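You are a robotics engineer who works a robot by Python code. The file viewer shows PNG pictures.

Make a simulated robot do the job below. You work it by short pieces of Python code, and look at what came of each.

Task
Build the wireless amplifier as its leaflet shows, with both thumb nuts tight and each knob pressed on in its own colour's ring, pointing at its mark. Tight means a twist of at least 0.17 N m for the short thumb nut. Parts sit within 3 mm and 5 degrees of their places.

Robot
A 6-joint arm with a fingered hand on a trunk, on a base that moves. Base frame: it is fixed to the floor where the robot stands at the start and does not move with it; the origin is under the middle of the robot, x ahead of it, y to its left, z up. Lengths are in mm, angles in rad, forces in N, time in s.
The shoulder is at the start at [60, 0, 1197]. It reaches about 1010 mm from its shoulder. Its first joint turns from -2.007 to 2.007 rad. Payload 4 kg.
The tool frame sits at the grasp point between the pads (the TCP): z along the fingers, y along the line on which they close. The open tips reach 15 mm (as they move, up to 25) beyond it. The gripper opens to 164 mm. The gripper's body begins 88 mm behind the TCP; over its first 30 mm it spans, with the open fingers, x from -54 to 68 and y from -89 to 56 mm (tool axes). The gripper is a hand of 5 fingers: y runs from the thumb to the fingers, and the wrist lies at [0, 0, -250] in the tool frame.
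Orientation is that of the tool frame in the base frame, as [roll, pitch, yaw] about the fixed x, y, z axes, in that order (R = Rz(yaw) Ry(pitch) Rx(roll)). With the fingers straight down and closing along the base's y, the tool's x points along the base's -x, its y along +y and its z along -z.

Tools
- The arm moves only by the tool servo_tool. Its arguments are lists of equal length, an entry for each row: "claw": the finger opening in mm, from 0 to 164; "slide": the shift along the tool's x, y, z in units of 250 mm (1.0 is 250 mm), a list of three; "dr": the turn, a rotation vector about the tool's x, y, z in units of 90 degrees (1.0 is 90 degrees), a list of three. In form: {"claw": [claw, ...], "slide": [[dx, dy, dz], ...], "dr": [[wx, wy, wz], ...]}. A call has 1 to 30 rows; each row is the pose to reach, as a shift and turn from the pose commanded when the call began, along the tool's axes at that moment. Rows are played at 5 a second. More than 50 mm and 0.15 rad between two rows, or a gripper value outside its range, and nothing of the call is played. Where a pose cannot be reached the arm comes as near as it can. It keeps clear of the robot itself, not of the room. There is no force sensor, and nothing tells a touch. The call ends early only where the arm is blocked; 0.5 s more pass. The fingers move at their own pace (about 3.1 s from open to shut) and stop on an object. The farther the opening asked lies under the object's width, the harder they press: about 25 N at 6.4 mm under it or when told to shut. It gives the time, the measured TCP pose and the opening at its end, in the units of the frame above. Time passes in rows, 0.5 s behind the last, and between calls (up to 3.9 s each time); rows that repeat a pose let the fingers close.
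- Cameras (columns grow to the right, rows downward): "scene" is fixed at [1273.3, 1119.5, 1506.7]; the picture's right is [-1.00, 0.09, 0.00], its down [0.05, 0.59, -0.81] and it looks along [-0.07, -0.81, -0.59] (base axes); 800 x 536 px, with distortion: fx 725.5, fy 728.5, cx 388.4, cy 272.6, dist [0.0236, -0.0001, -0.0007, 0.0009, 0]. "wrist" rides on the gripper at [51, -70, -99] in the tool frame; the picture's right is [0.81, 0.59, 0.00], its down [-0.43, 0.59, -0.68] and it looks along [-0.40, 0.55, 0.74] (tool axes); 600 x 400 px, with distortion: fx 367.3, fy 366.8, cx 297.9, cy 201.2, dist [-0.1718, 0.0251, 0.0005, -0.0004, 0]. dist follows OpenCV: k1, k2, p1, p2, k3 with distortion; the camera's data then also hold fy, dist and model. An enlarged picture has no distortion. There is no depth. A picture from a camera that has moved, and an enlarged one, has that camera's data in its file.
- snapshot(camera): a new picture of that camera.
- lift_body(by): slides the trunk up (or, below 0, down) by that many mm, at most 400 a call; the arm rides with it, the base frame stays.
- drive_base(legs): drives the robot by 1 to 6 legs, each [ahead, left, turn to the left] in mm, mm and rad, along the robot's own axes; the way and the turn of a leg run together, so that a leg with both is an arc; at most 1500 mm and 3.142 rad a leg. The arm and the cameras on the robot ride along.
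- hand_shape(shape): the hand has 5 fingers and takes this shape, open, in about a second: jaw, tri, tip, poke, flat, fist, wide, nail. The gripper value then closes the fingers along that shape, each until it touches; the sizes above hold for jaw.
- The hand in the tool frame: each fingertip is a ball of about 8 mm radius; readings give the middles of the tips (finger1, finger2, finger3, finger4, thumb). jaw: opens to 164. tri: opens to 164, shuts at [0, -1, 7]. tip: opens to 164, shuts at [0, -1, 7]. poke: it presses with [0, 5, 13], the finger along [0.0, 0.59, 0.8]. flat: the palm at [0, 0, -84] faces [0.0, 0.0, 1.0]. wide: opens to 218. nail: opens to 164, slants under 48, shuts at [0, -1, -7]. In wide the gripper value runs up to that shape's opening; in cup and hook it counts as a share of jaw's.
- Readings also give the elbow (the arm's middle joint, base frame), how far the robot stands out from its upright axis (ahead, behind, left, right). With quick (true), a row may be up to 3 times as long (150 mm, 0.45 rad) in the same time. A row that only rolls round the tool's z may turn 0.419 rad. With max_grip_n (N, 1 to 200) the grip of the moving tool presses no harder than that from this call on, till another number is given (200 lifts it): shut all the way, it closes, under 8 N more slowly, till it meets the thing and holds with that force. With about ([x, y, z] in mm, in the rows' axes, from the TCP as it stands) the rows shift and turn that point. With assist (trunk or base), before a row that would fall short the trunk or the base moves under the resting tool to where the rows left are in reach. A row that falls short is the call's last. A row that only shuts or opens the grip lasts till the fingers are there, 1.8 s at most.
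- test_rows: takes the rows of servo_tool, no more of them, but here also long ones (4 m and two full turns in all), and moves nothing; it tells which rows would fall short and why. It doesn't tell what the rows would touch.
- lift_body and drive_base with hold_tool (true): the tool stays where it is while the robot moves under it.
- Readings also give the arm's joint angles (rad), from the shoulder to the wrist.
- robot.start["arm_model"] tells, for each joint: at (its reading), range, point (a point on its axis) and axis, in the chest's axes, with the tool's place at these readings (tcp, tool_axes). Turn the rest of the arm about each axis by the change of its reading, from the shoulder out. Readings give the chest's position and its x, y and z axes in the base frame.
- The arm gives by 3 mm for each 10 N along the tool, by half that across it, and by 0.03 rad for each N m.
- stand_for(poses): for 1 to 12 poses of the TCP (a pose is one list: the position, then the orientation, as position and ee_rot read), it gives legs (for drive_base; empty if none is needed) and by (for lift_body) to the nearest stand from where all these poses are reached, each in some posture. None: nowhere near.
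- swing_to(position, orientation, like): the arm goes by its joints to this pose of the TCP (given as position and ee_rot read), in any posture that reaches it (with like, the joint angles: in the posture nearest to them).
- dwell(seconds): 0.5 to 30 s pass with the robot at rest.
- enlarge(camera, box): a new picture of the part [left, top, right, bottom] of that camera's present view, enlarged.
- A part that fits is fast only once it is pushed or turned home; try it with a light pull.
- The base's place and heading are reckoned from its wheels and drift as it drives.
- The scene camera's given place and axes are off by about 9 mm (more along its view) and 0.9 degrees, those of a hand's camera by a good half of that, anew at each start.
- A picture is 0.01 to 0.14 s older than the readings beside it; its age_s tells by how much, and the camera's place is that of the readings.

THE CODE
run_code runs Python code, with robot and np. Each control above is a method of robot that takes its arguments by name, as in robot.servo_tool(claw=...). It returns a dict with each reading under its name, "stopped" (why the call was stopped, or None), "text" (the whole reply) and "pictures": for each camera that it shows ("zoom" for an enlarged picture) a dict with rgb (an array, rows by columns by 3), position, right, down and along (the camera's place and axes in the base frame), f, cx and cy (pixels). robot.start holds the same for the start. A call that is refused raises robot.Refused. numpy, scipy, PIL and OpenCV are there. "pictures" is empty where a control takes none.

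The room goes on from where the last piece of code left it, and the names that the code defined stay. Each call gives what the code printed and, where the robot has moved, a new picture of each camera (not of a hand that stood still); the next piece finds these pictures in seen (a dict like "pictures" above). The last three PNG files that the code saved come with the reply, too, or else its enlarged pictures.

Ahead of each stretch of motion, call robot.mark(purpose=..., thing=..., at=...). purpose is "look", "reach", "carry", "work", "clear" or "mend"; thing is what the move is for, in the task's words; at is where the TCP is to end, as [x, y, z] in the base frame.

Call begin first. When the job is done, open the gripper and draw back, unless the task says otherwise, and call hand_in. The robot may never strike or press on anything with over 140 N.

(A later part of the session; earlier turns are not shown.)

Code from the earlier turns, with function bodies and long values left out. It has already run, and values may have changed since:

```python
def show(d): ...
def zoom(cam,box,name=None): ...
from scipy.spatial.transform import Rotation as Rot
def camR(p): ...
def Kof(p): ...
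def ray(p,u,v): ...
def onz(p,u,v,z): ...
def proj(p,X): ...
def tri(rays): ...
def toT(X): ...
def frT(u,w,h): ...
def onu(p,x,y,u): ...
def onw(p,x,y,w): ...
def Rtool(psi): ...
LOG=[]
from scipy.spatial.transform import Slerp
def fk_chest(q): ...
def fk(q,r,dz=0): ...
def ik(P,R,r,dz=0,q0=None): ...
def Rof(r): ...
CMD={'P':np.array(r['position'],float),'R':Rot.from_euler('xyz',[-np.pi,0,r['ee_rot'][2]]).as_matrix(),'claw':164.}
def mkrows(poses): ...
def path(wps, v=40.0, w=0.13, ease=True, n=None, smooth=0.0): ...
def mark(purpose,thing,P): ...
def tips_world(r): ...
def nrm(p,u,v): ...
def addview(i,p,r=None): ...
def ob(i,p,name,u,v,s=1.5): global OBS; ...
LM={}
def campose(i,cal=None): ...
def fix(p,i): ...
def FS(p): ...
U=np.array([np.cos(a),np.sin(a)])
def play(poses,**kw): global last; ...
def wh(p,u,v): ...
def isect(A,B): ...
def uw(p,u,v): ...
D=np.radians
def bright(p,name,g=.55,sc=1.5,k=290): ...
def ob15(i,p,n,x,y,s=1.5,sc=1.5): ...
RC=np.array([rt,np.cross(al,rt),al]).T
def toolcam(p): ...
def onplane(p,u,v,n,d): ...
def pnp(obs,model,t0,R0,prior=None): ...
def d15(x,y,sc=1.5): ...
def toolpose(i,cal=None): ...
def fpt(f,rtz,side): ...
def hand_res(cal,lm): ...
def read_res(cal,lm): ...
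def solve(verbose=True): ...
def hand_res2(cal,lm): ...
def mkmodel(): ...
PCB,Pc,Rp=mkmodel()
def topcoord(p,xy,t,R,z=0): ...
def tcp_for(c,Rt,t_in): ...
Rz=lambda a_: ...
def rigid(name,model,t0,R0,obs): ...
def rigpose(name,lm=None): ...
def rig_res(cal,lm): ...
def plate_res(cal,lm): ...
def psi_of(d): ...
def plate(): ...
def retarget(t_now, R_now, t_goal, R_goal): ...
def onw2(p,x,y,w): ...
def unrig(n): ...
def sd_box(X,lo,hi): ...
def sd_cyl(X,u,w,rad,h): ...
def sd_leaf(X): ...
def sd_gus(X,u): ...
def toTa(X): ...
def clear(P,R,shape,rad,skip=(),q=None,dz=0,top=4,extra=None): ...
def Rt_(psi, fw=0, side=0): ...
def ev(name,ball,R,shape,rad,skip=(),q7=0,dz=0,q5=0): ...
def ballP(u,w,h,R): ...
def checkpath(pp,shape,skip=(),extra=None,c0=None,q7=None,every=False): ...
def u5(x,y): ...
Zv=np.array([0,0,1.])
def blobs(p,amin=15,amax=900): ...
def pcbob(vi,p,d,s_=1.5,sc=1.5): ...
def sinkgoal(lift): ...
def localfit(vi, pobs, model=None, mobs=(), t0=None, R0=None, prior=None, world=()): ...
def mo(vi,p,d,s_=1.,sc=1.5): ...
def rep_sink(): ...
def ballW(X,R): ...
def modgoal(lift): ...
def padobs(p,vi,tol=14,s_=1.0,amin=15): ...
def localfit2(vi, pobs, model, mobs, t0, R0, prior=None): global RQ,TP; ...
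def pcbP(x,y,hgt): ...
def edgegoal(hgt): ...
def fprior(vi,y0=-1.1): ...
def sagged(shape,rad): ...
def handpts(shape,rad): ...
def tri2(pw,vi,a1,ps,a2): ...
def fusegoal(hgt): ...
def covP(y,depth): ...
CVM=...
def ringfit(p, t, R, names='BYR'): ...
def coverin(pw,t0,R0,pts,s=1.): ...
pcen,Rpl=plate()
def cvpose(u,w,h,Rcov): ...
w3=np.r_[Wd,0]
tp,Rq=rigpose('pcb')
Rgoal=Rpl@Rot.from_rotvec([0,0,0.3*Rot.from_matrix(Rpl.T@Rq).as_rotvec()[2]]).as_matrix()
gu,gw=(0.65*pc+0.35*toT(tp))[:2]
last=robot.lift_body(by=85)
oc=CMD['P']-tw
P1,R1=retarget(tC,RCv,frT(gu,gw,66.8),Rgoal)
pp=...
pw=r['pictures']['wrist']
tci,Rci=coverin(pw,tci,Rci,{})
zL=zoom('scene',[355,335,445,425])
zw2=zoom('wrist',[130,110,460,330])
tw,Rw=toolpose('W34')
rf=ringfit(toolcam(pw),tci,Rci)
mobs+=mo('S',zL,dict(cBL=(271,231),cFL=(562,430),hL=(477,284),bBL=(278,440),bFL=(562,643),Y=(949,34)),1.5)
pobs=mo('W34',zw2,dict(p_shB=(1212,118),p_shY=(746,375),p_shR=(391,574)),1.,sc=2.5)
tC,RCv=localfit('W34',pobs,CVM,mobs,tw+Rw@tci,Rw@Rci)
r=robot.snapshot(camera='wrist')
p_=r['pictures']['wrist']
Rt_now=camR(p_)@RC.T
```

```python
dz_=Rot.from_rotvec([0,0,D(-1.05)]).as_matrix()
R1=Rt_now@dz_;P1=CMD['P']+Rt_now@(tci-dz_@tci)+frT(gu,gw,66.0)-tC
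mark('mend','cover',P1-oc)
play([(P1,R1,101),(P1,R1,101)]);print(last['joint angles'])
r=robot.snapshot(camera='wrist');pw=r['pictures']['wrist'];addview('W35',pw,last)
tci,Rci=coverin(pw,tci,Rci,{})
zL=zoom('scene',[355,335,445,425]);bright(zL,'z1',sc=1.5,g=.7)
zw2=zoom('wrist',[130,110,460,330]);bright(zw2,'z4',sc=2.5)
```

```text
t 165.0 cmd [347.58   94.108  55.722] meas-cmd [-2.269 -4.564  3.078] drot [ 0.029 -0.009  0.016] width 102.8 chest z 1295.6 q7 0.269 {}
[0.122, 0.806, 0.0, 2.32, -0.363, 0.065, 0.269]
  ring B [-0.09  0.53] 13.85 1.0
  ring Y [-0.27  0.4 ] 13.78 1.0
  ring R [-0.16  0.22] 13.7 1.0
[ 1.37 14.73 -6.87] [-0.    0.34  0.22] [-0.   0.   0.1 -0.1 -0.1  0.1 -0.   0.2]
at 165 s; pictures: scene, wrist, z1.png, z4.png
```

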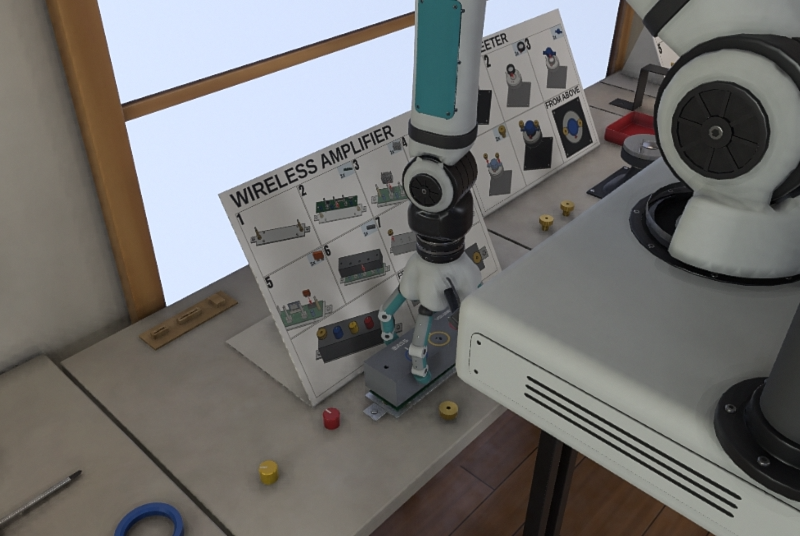

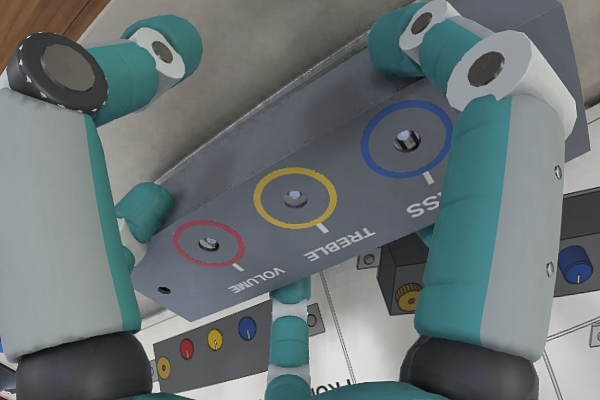

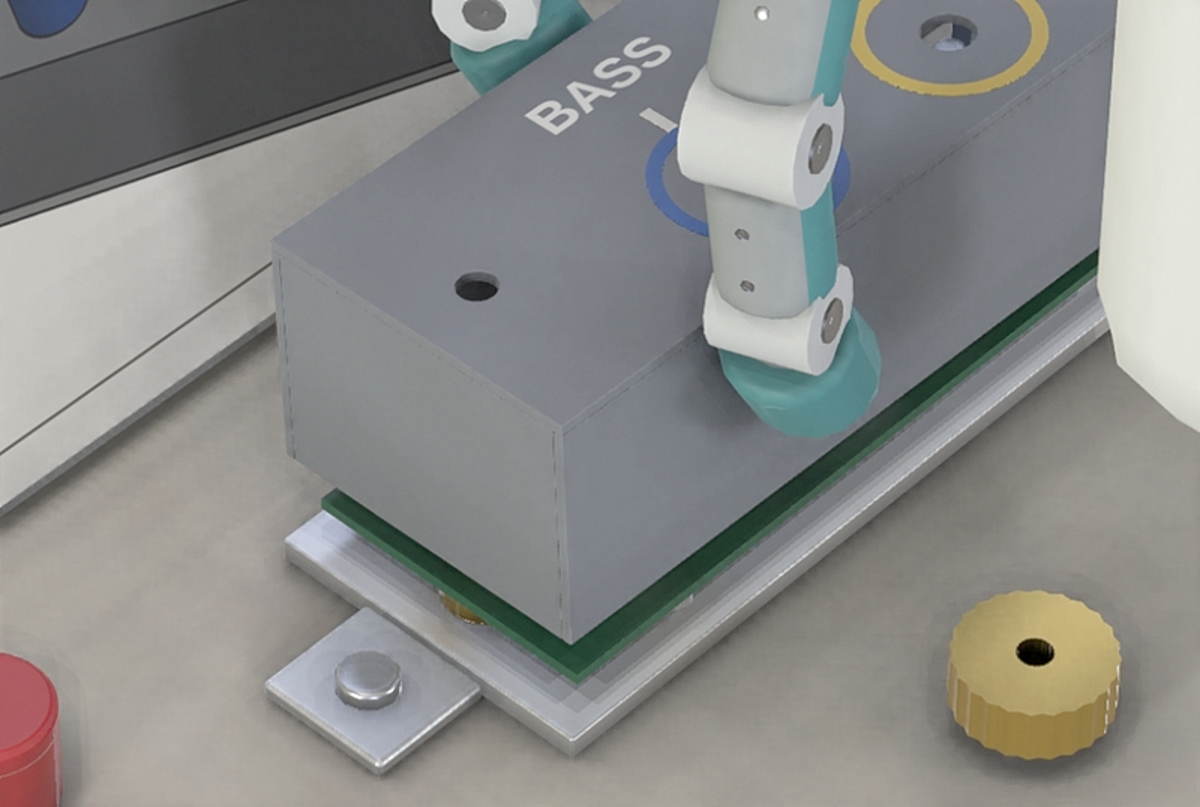

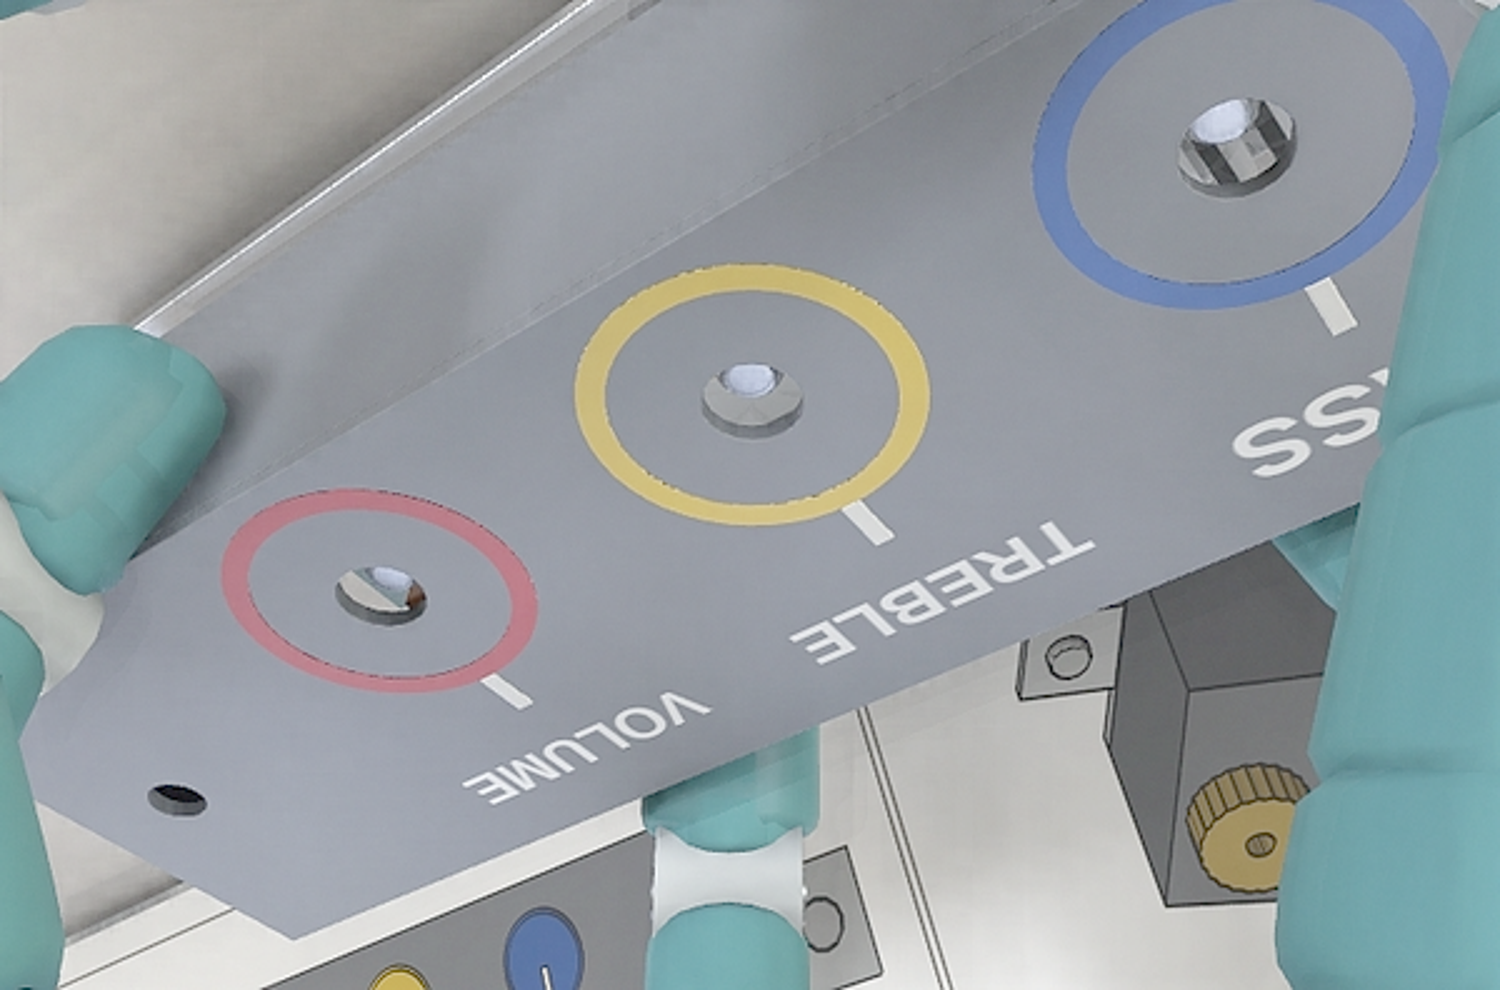

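```python
Rt_now=camR(pw)@RC.T;print('vs plate',np.degrees(Rot.from_matrix(Rpl.T@Rt_now).as_rotvec()),np.degrees(Rot.from_matrix(Rpl.T@Rof(last)).as_rotvec()))
CMD['R']=Rot.from_matrix([Rt_now,Rof(last)]).mean().as_matrix()
pp=path([(CMD['P']+Zv*45,Rpl,None),(ballP(405,16,70,Rpl),Rpl,None),(ballP(411.7,11.3,12.7,Rpl),Rpl,None)],v=30,smooth=.5)
print(robot.test_rows(**mkrows(pp))['text'])
print(toT([0,0,0]))
q0=np.array([0.1,0.6,0,2.3,0,0.2,0])
for back in(0,60,90,120):
  for dz in(-85,-125):
    out=[]
    for (u,w,h) in((411.7,11.3,19.7),(405,16,75),(435.4,105,62),(122.4,51,19),(62,126,19),(621,124,19)):
        q,e=ik(frT(u,w+back,h),Rt_(0.5),last,dz,q0);out.append((round(float(q[3]),2),round(float(q[5]),2)))
    print(back,dz,out)
```

```text
vs plate [ 2.845 -1.11   1.35 ] [ 2.853 -1.057  1.286]
would fall short: row 4 (row 4: the arm can't take that pose from this posture; short by 8.0 mm and 0.0 rad; another posture of the arm reaches the last pose; with assist the robot looks for a place from which the rows are in reach)
fingertips at the last pose, as now bent (base frame): [[1173.0, 552.0, 814.0], [1207.0, 487.0, 814.0], [1156.0, 439.0, 813.0], [1093.0, 473.0, 813.0], [1106.0, 541.0, 812.0]]
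[-758.086 -427.342 -798.   ]
0 -85 [(2.62, -0.1), (2.68, 0.08), (2.41, 0.21), (2.23, 0.21), (1.93, 0.4), (2.11, 0.29)]
0 -125 [(2.67, 0.02), (2.71, 0.23), (2.44, 0.31), (2.27, 0.29), (1.97, 0.46), (2.15, 0.36)]
60 -85 [(2.47, 0.03), (2.51, 0.19), (2.24, 0.31), (2.1, 0.3), (1.78, 0.49), (1.95, 0.39)]
60 -125 [(2.51, 0.14), (2.54, 0.31), (2.26, 0.4), (2.13, 0.37), (1.81, 0.55), (1.98, 0.45)]
90 -85 [(2.39, 0.1), (2.43, 0.24), (2.15, 0.37), (2.02, 0.34), (1.69, 0.54), (1.86, 0.44)]
90 -125 [(2.43, 0.19), (2.45, 0.35), (2.17, 0.45), (2.06, 0.41), (1.72, 0.59), (1.89, 0.5)]
120 -85 [(2.3, 0.16), (2.34, 0.29), (2.05, 0.42), (1.94, 0.39), (1.59, 0.59), (1.76, 0.49)]
120 -125 [(2.34, 0.25), (2.36, 0.39), (2.07, 0.5), (1.98, 0.46), (1.63, 0.64), (1.8, 0.55)]
at 165 s; pictures: scene, wrist
```

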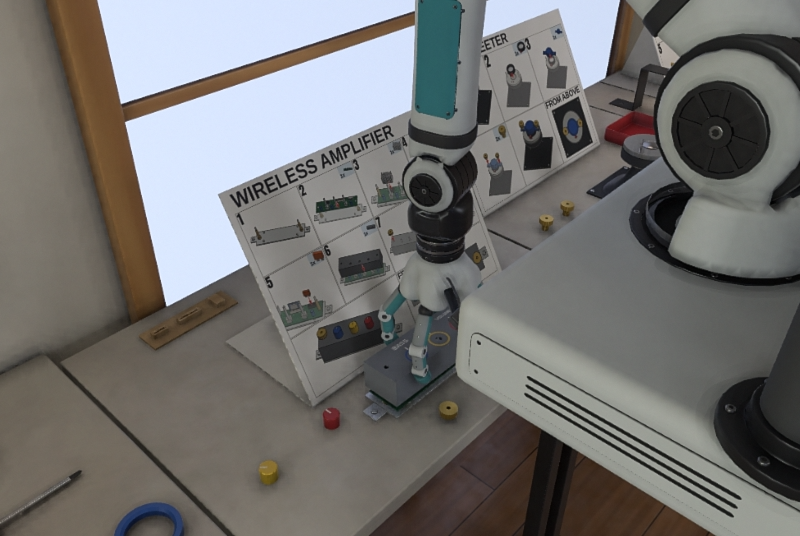

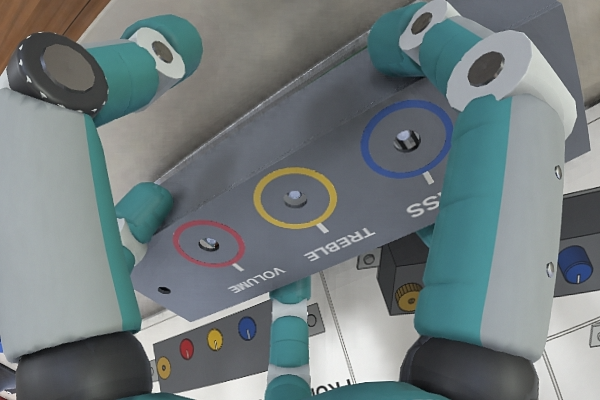

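```python
mark('mend','cover',CMD['P']-oc)
m0=np.array(last['position']);Rm0=Rof(last)
last=robot.lift_body(by=-100,hold_tool=True);LOG.append(last)
print(last['text']);print(toT(last['position'])-toT(m0),Rot.from_matrix(Rm0.T@Rof(last)).as_rotvec(),'meas-cmd',toT(last['position'])-toT(CMD['P']))
r=robot.snapshot(camera='wrist');pw=r['pictures']['wrist'];addview('W36',pw,last)
tci,Rci=coverin(pw,tci,Rci,{})
zL=zoom('scene',[355,335,445,425]);bright(zL,'z1',sc=1.5,g=.7)
zR=zoom('scene',[425,285,505,365]);bright(zR,'z2',sc=1.5,g=.7)
zw2=zoom('wrist',[130,110,460,330]);bright(zw2,'z4',sc=2.5)
```

```text
t: 167.2
position: [1153.8, 395.5, 857.5]
ee_rot: [-3.09, 0.017, 0.755]
width: 102.8
shape: jaw
fingertips: [[56.3, -19.6, 6.5], [35.3, 49.0, 7.1], [-35.0, 49.1, 5.9], [-55.7, -19.6, 6.9], [0.2, -59.2, 7.2]]
joint angles: [0.124, 0.471, 0.0, 2.435, -0.068, 0.284, -0.03]
elbow: [1080.3, 491.6, 1492.8]
trunk travel left (down, up): [-723.0, 267.0]
robot x, y, heading: [922.1, 689.8, -0.79]
stands out: [453.0, 346.0, 308.0, 315.0]
chest position: [921.7, 689.3, 1195.0]
chest axes: [[0.7046, -0.7096, -0.0011], [0.7096, 0.7046, -0.0007], [0.0013, -0.0003, 1.0]]
[1.345 0.047 0.7  ] [ 0.002  0.002 -0.   ] meas-cmd [-0.925 -4.517  3.778]
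  ring B [ 0.05 -0.39] 13.75 1.0
  ring Y [ 0.12 -0.22] 13.74 1.0
  ring R [ 0.18 -0.05] 13.73 1.0
[ 1.4  14.71 -6.61] [-0.    0.19  0.1 ] [-0.   0.   0.1 -0.  -0.   0.  -0.   0.1]
at 167 s; pictures: scene, wrist, z1.png, z2.png, z4.png
```

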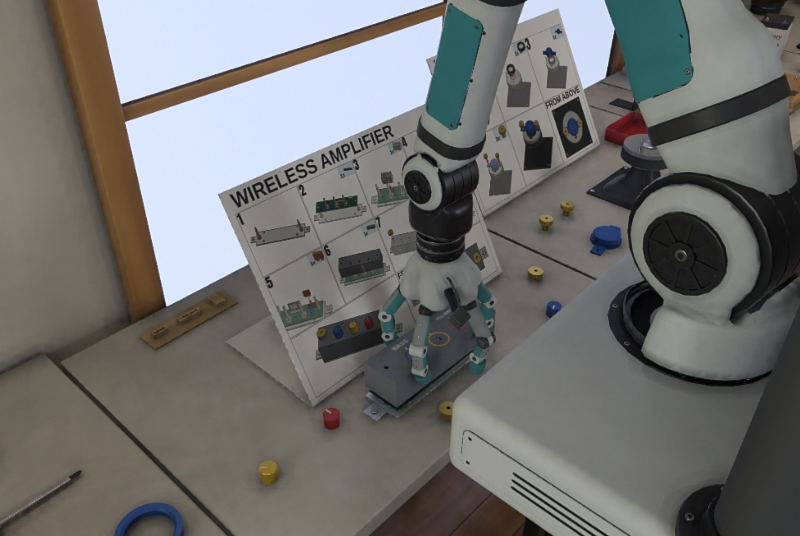

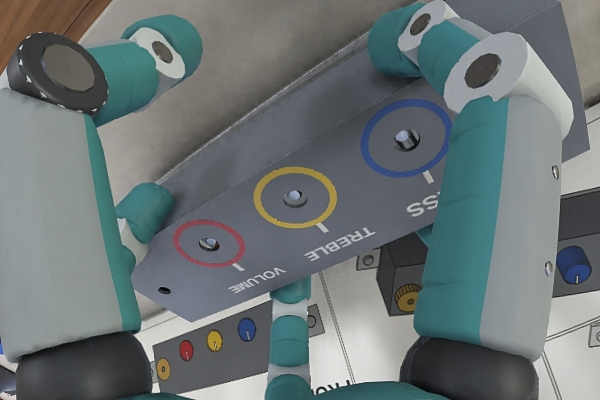

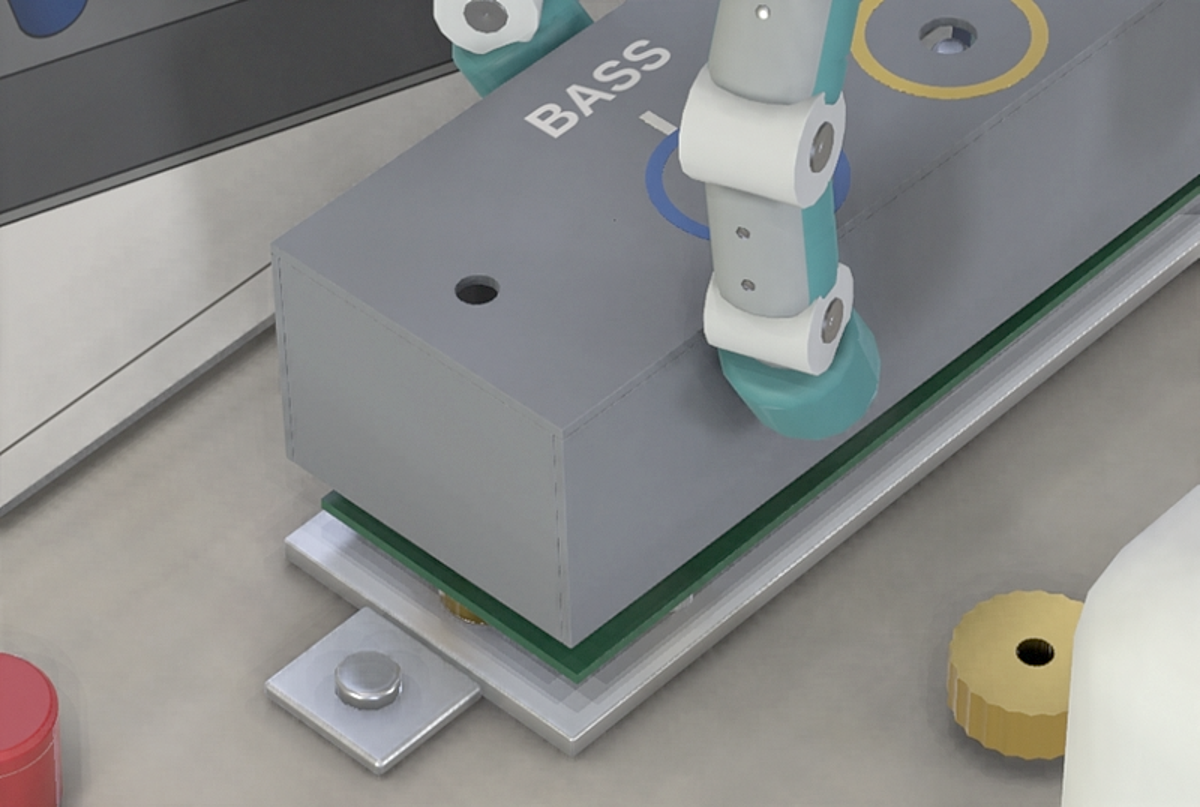

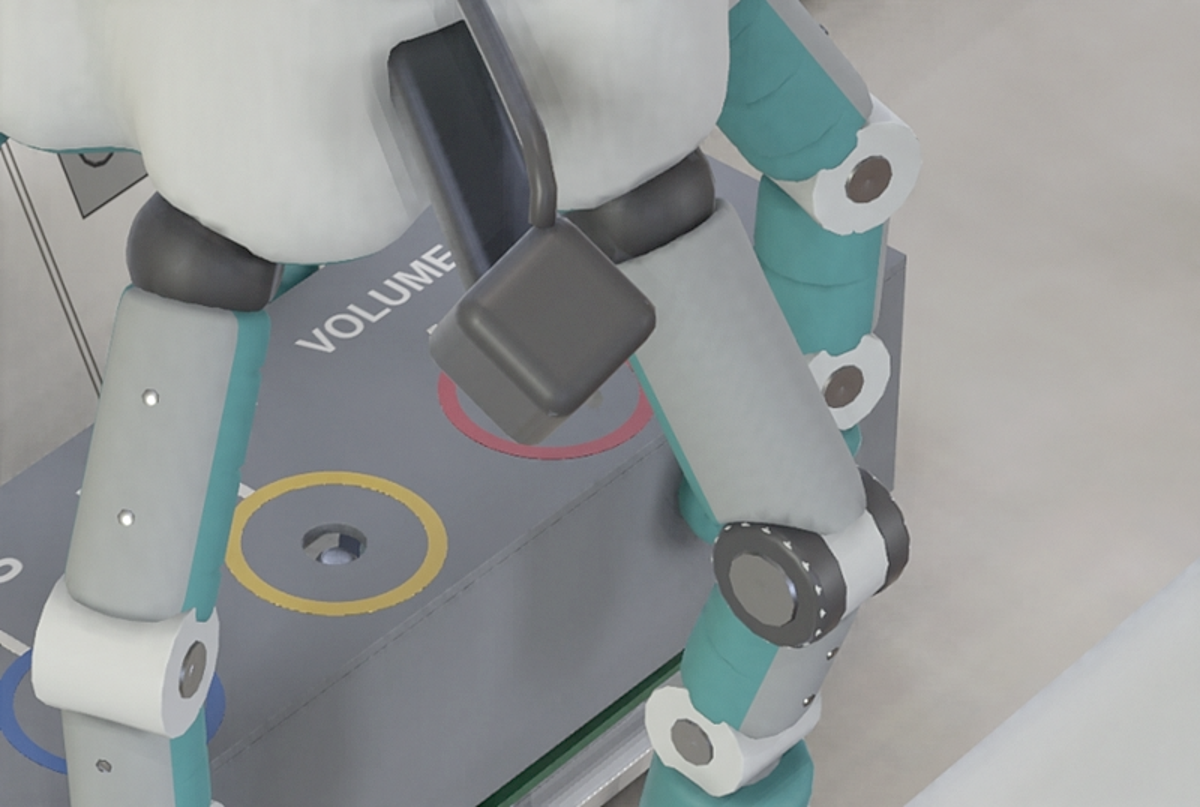

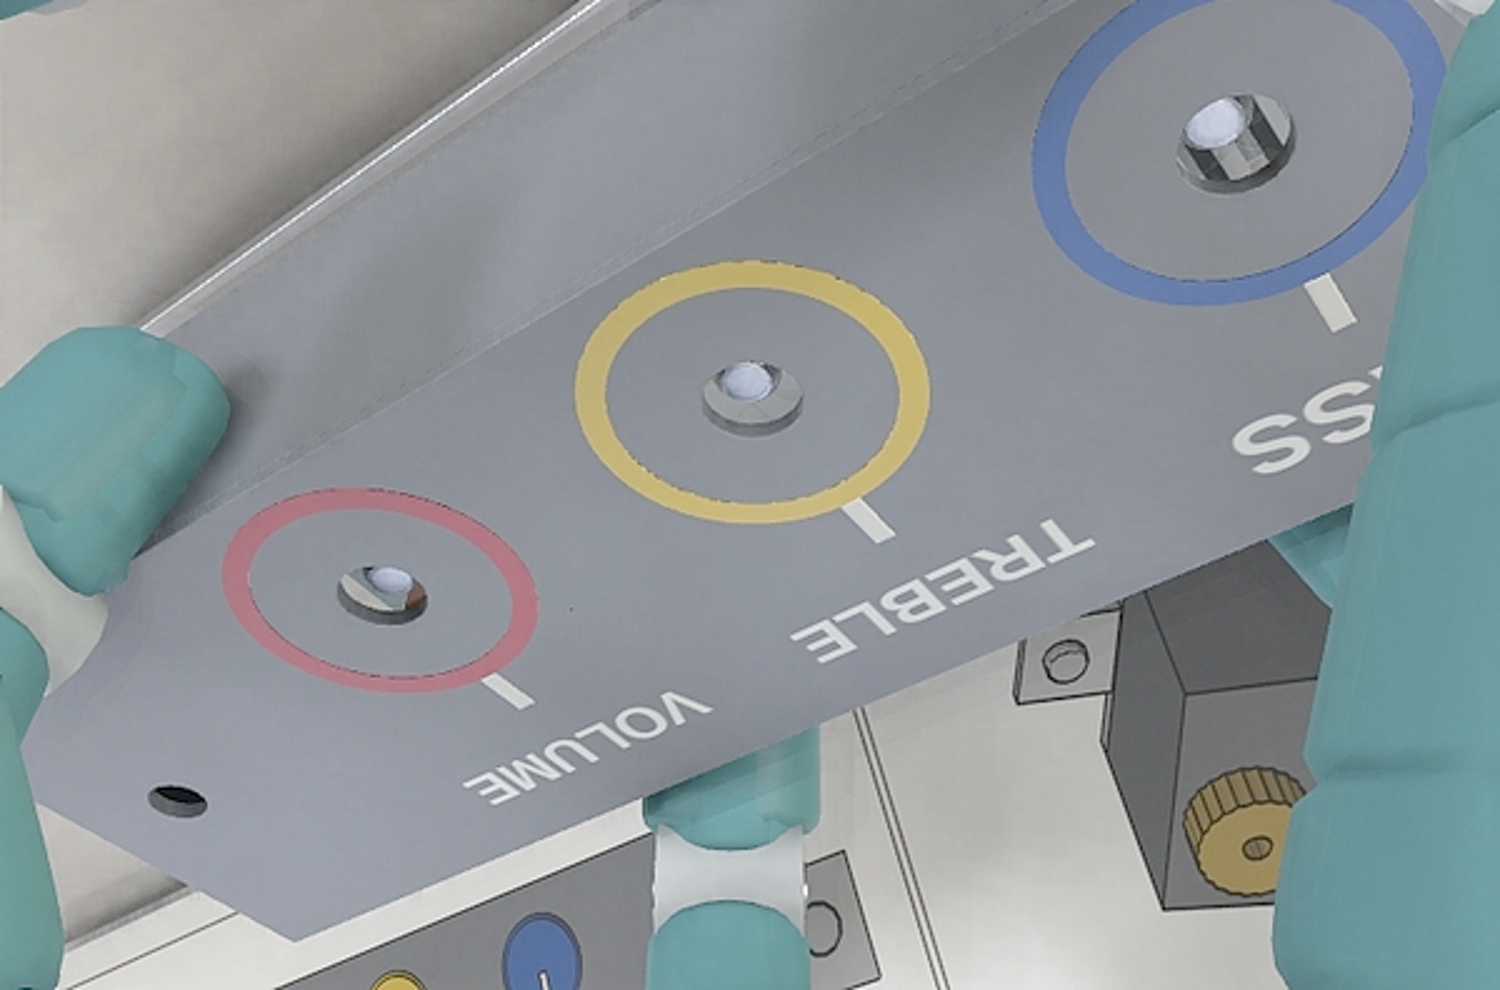

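```python
tw,Rw=toolpose('W36');rf=ringfit(toolcam(pw),tci,Rci)
mobs=[('W36',n,nrm(pw,*xy),.3/pw['f']) for n,xy in rf.items()]+mo('W36',zw2,dict(hR=(178,801),cBR=(296,941)),1.,sc=2.5)
mobs+=mo('S',zL,dict(cBL=(271,244),cFL=(562,433),hL=(477,290),bBL=(286,455),bFL=(570,647)),1.5)+mo('S',zR,dict(Y=(335,544),cFR=(907,255)),1.5)
pobs=mo('W36',zw2,dict(p_shB=(1215,123),p_shY=(745,380),p_shR=(390,580)),1.,sc=2.5)
tC,RCv=localfit('W36',pobs,CVM,mobs,tw+Rw@tci,Rw@Rci)
print(toT(tC),np.degrees(Rot.from_matrix(Rpl.T@RCv).as_rotvec()))
for n in 'BYR': print(n,toT(tC+RCv@CVM[n])-toT(tp+Rq@PCB['p_sh'+n]))
P1,R1=retarget(tC,RCv,frT(gu,gw,65.6),Rgoal)
Rm=Slerp([0,1],Rot.from_matrix([CMD['R'],R1]))(.55).as_matrix()
pp=[((CMD['P']+P1)/2,Rm,101),(P1,R1,101)]+[(P1-Zv*d,R1,101) for d in(.6,2,4,6.5,9,11.5,14.5,17.5,19.6)]
print(robot.test_rows(**mkrows(pp))['text'][:80])
mark('mend','cover',pp[-1][0]-oc)
play(pp);print(last['fingertips'])
zL=zoom('scene',[355,345,435,425]);bright(zL,'z1',sc=1.5,g=.7)
zR=zoom('scene',[425,295,505,375]);bright(zR,'z2',sc=1.5,g=.7)
```

```text
ring B [0.01 0.  ] 13.8 1.0
  ring Y [-0.03  0.  ] 13.76 1.0
  ring R [ 0.03 -0.01] 13.73 1.0
view [ 0.479 -0.076  0.494] [-2.283 -0.153  0.747] res [ 1.4  1.1  0.4  2.1  1.   0.6 -0.5 -1.1 -0.7 -0.2  0.5 -0.2  0.  -0.2 -1.3  0.1 -0.5 -0.4 -0.7 -1.5  0.3 -0.6 -0.6  0.9 -0.6 -0.1 -0.9 -1.1 -1.8 -1.3]
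[347.257 105.894  65.36 ] [ 2.435 -0.354  1.117]
B [0.506 0.546 2.301]
Y [ 0.664 -0.142  2.502]
R [ 0.414 -1.12   2.827]
every row is in reach
fingertips at the last pose, as now bent (base frame): [[1
t 169.9 cmd [347.423  94.556  35.871] meas-cmd [-1.026 -3.545  3.129] drot [-0.     0.004  0.003] width 102.5 chest z 1195.0 q7 -0.086 {}
[[55.6, -18.9, 6.8], [35.3, 49.1, 6.5], [-35.0, 49.1, 5.9], [-55.8, -18.6, 7.4], [0.2, -59.2, 7.2]]
at 170 s; pictures: scene, wrist, z1.png, z2.png
```

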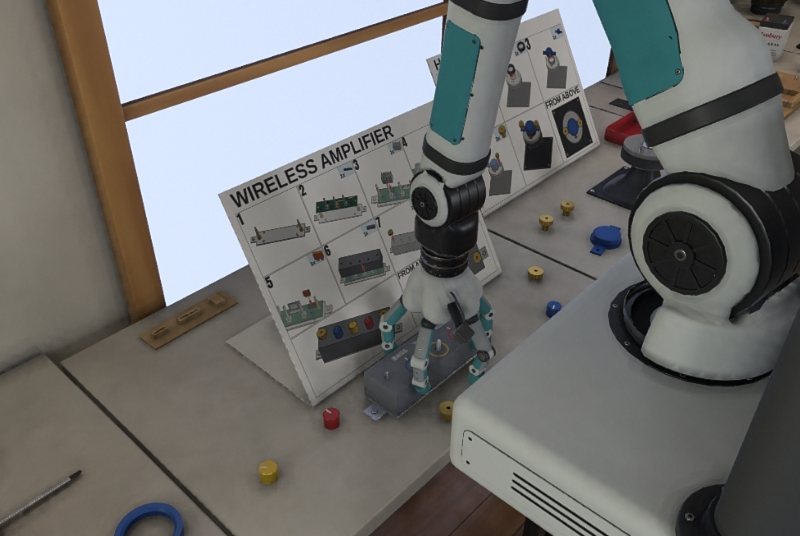

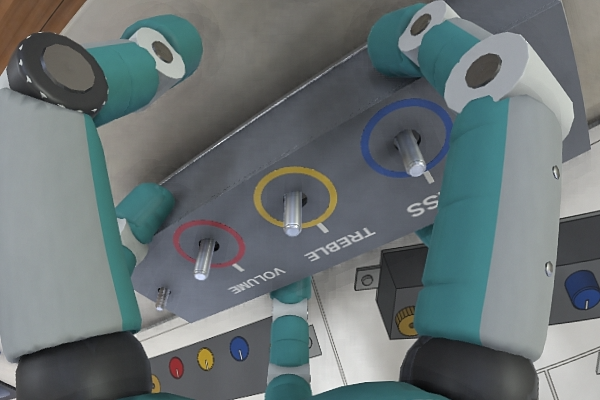

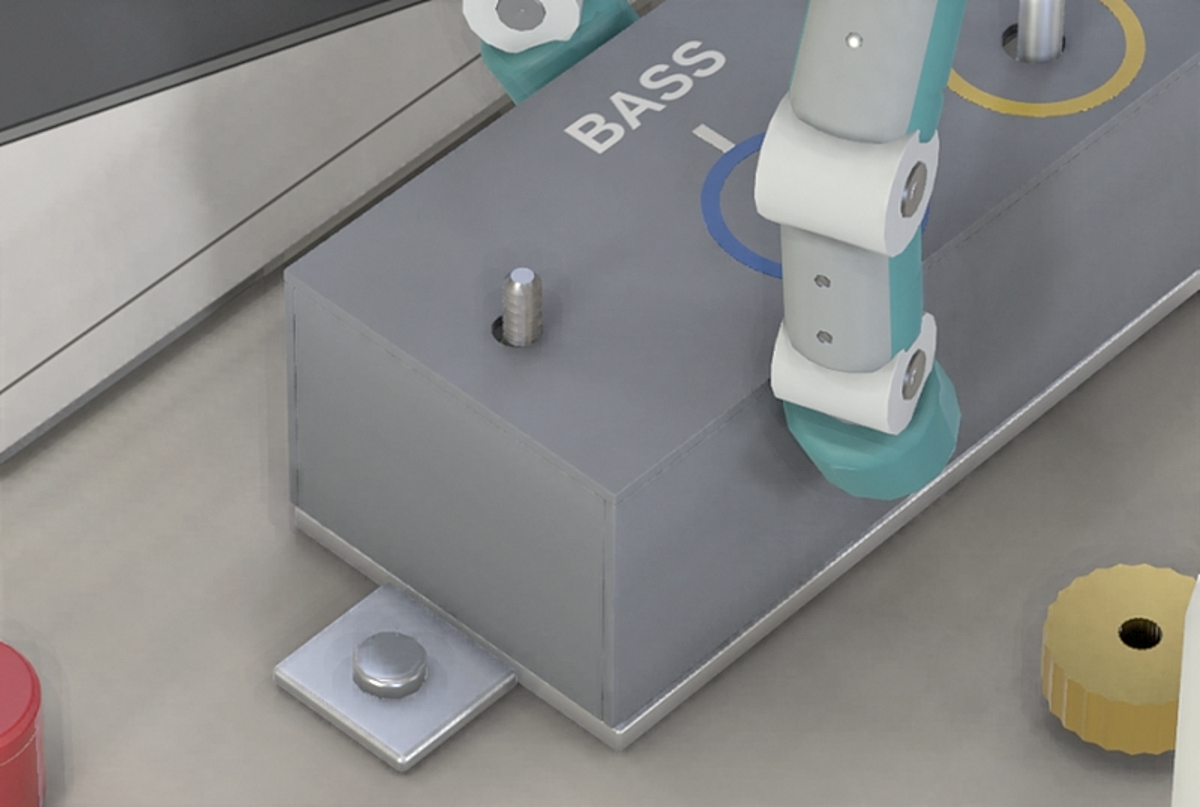

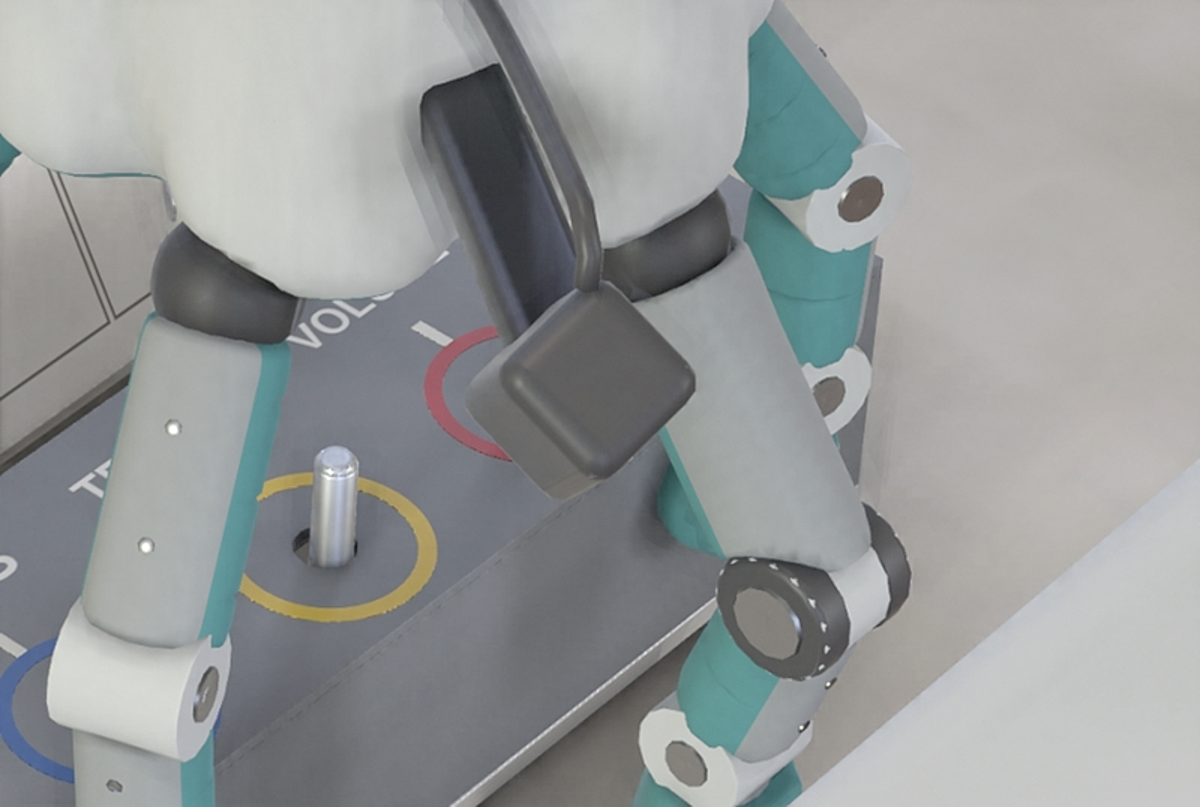

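```python
P0=CMD['P'].copy();R0=CMD['R'].copy()
sh=-w3*5.-Zv*.5
mark('clear','cover',P0+sh-oc)
play([(P0+sh*f,R0,c) for f,c in((0,112),(0,123),(.2,134),(.5,145),(.8,156),(1,164))])
print(last['fingertips'])
zL=zoom('scene',[355,345,435,425]);bright(zL,'z1',sc=1.5,g=.7)
```

```text
t 174.6 cmd [347.423  89.556  35.371] meas-cmd [-3.318 -4.234  4.629] drot [0.002 0.008 0.   ] width 156.6 chest z 1195.0 q7 -0.098 {}
[[95.4, -16.5, 3.2], [60.8, 65.0, 6.2], [-60.9, 64.0, 7.6], [-93.4, -15.6, 4.3], [-0.4, -86.0, 7.1]]
at 175 s; pictures: scene, wrist, z1.png
```

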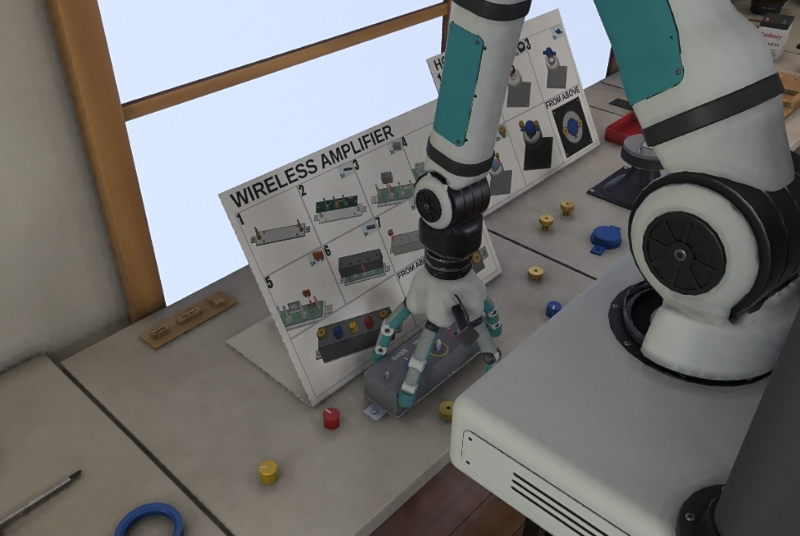

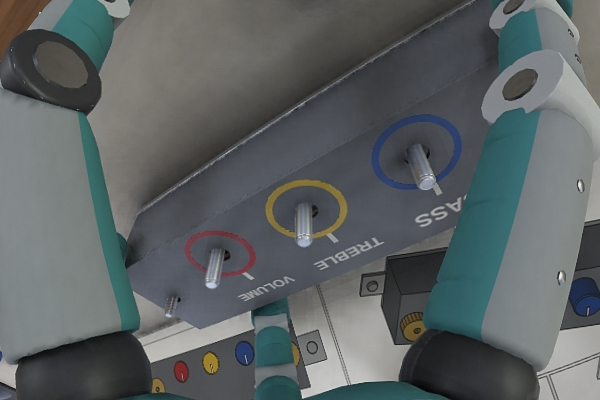

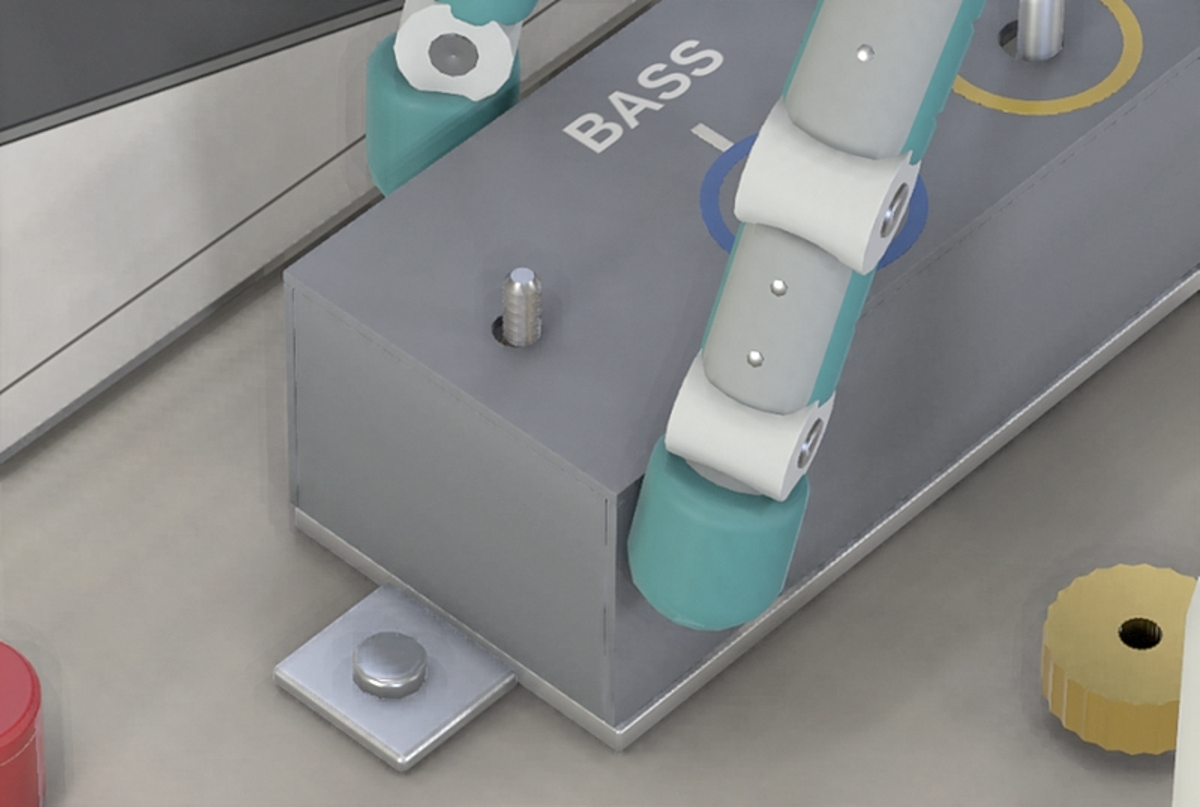

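```python
zL=zoom('scene',[355,320,505,430]);bright(zL,'z1',sc=1.5,g=.7)
r=robot.snapshot(camera='wrist');pw=r['pictures']['wrist'];bright(pw,'w0');print(r.keys())
```

```text
dict_keys(['stopped', 'text', 'taken', 'pictures'])
at 175 s; pictures: z1.png, w0.png
```

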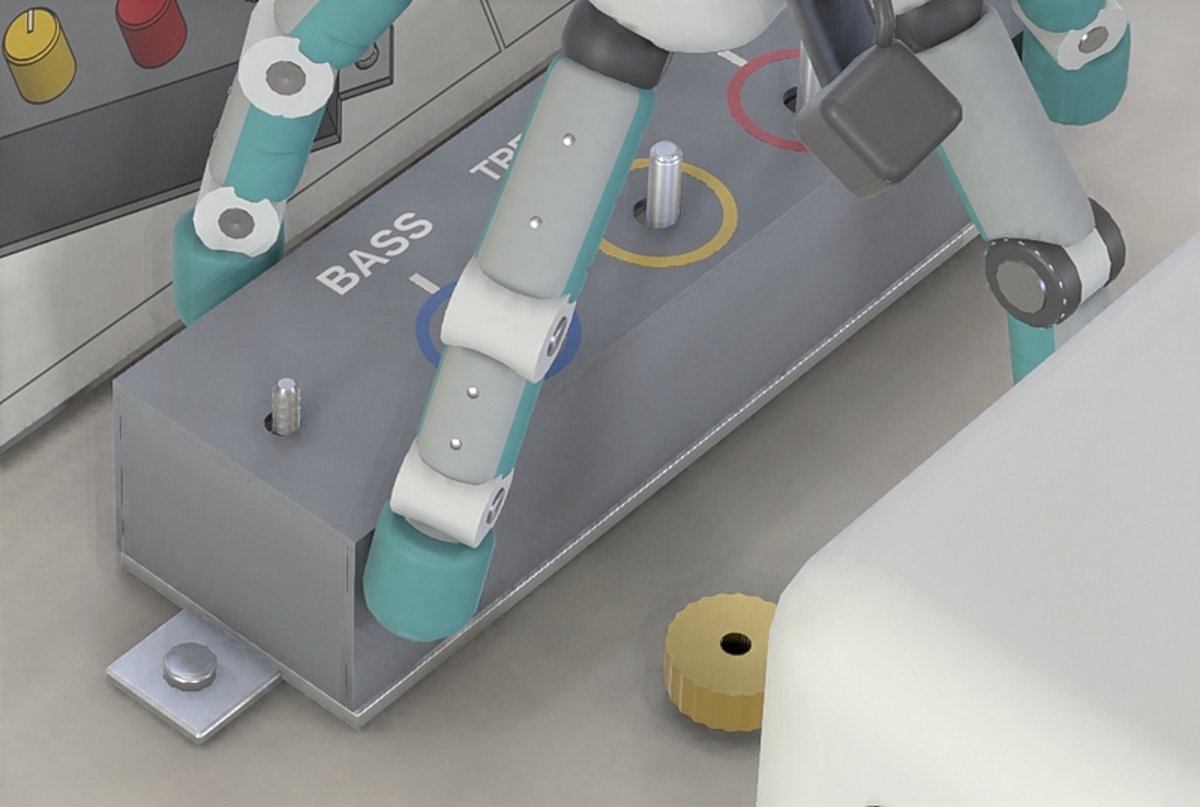

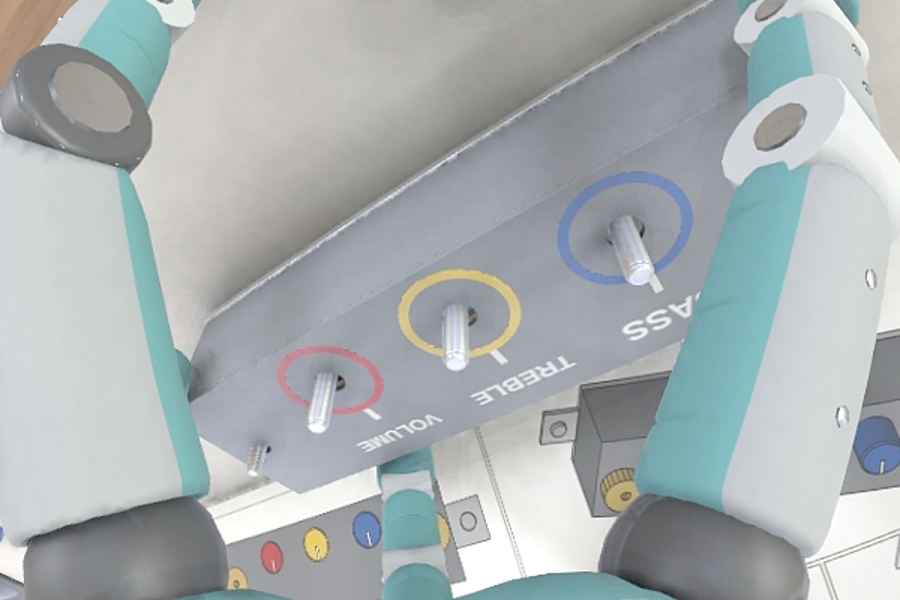

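```python
P1=CMD['P']-w3*4.5
mark('clear','cover',P1-oc)
play([(P1,R0,164),(P1,R0,164)])
print(last['fingertips'])
```

```text
t 175.5 cmd [347.423  85.056  35.371] meas-cmd [-2.194 -4.209  3.829] drot [-0.001  0.006  0.003] width 163.8 chest z 1194.9 q7 -0.098 {}
[[86.6, -28.4, 7.4], [52.9, 71.8, 6.3], [-52.6, 73.2, 7.8], [-85.7, -27.8, 6.9], [-0.6, -90.5, 7.6]]
at 176 s; pictures: scene, wrist
```

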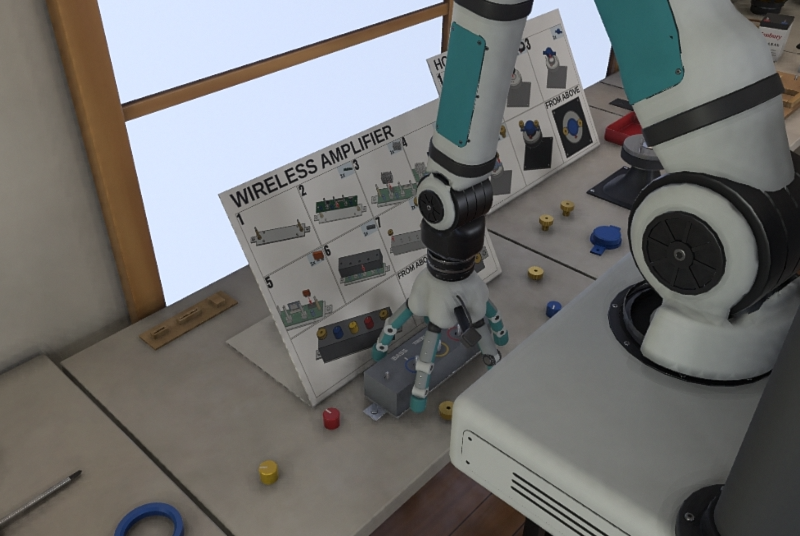

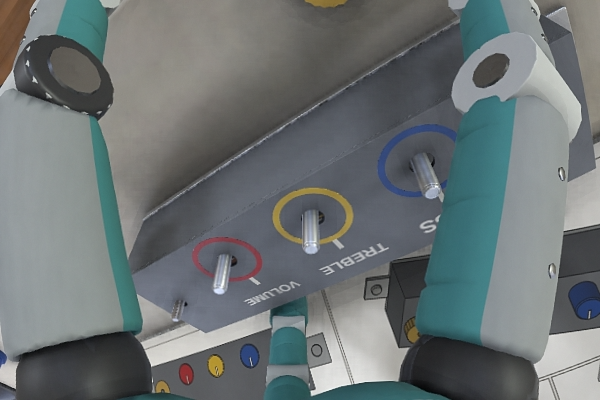

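```python
OFF=np.r_[U,0]*2.2+w3*3.6-Zv*3.0
Pu=CMD['P']+Zv*42;Pv=ballP(402,106,92,Rpl)
pp=path([(Pu,R0,164),(Pv,Rpl,100)],v=22,smooth=.5)
checkpath(pp,'jaw',every=True)
mark('clear','cover',Pv-OFF)
play(pp)
b0=last
mark('reach','thumb nut',Pv-OFF-w3*95)
last=robot.drive_base(legs=[[-95,0,0]]);LOG.append(last);print(last['text'])
print(toT(last['position'])-toT(b0['position']),toT(last['chest position'])-toT(b0['chest position']))
```

```text
0 [345.  81.  46.] 164 [ 0.13  0.5   0.    2.47 -0.08  0.17 -0.04] 0.0 (8.4, 'cover', '32')
1 [345.  81.  61.] 164 [ 0.13  0.45  0.    2.49 -0.07  0.21 -0.05] 0.0 (12.1, 'cover', '22')
2 [348.  83.  79.] 163 [ 0.12  0.39  0.    2.5  -0.05  0.27 -0.06] 0.0 (23.2, 'cover', '22')
3 [364.  90.  87.] 152 [ 0.07  0.37  0.    2.49 -0.03  0.3  -0.03] 0.0 (26.5, 'cover', '12')
4 [382.  97.  92.] 142 [ 0.01  0.36  0.    2.47 -0.02  0.32  0.01] 0.0 (21.2, 'shR', '42')
5 [396. 103.  97.] 131 [-0.02  0.35  0.    2.45 -0.01  0.34  0.04] 0.0 (26.9, 'shY', '42')
6 [402. 106.  99.] 121 [-0.04  0.35  0.    2.45 -0.    0.35  0.05] 0.0 (22.8, 'shY', '42')
rows 7 worst [((8.4, 'cover', '32'), 0), ((12.1, 'cover', '22'), 1), ((21.2, 'shR', '42'), 4)] end q [-0.04  0.35  0.    2.45 -0.    0.35  0.05]
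t 177.4 cmd [404.2 109.6  96. ] meas-cmd [-2.109 -4.431  4.   ] drot [0.005 0.005 0.001] width 112.5 chest z 1194.9 q7 0.024 {}
t: 178.9
position: [1138.7, 489.9, 899.0]
ee_rot: [-3.137, -0.005, 0.776]
width: 100.0
shape: jaw
fingertips: [[54.6, -17.8, 7.0], [34.1, 47.0, 7.0], [-34.3, 47.2, 7.0], [-54.6, -17.6, 7.4], [-0.6, -57.8, 6.0]]
joint angles: [-0.035, 0.337, 0.0, 2.452, 0.019, 0.354, 0.024]
elbow: [1008.4, 608.1, 1517.7]
trunk travel left (down, up): [-723.0, 267.0]
robot x, y, heading: [852.9, 755.7, -0.792]
stands out: [465.0, 341.0, 308.0, 315.0]
chest position: [856.0, 755.8, 1194.7]
chest axes: [[0.7045, -0.7097, -0.0006], [0.7097, 0.7045, -0.0009], [0.0011, 0.0002, 1.0]]
[ -0.726 -93.976   1.   ] [ -1.352 -93.329  -0.2  ]
at 179 s; pictures: scene, wrist
```

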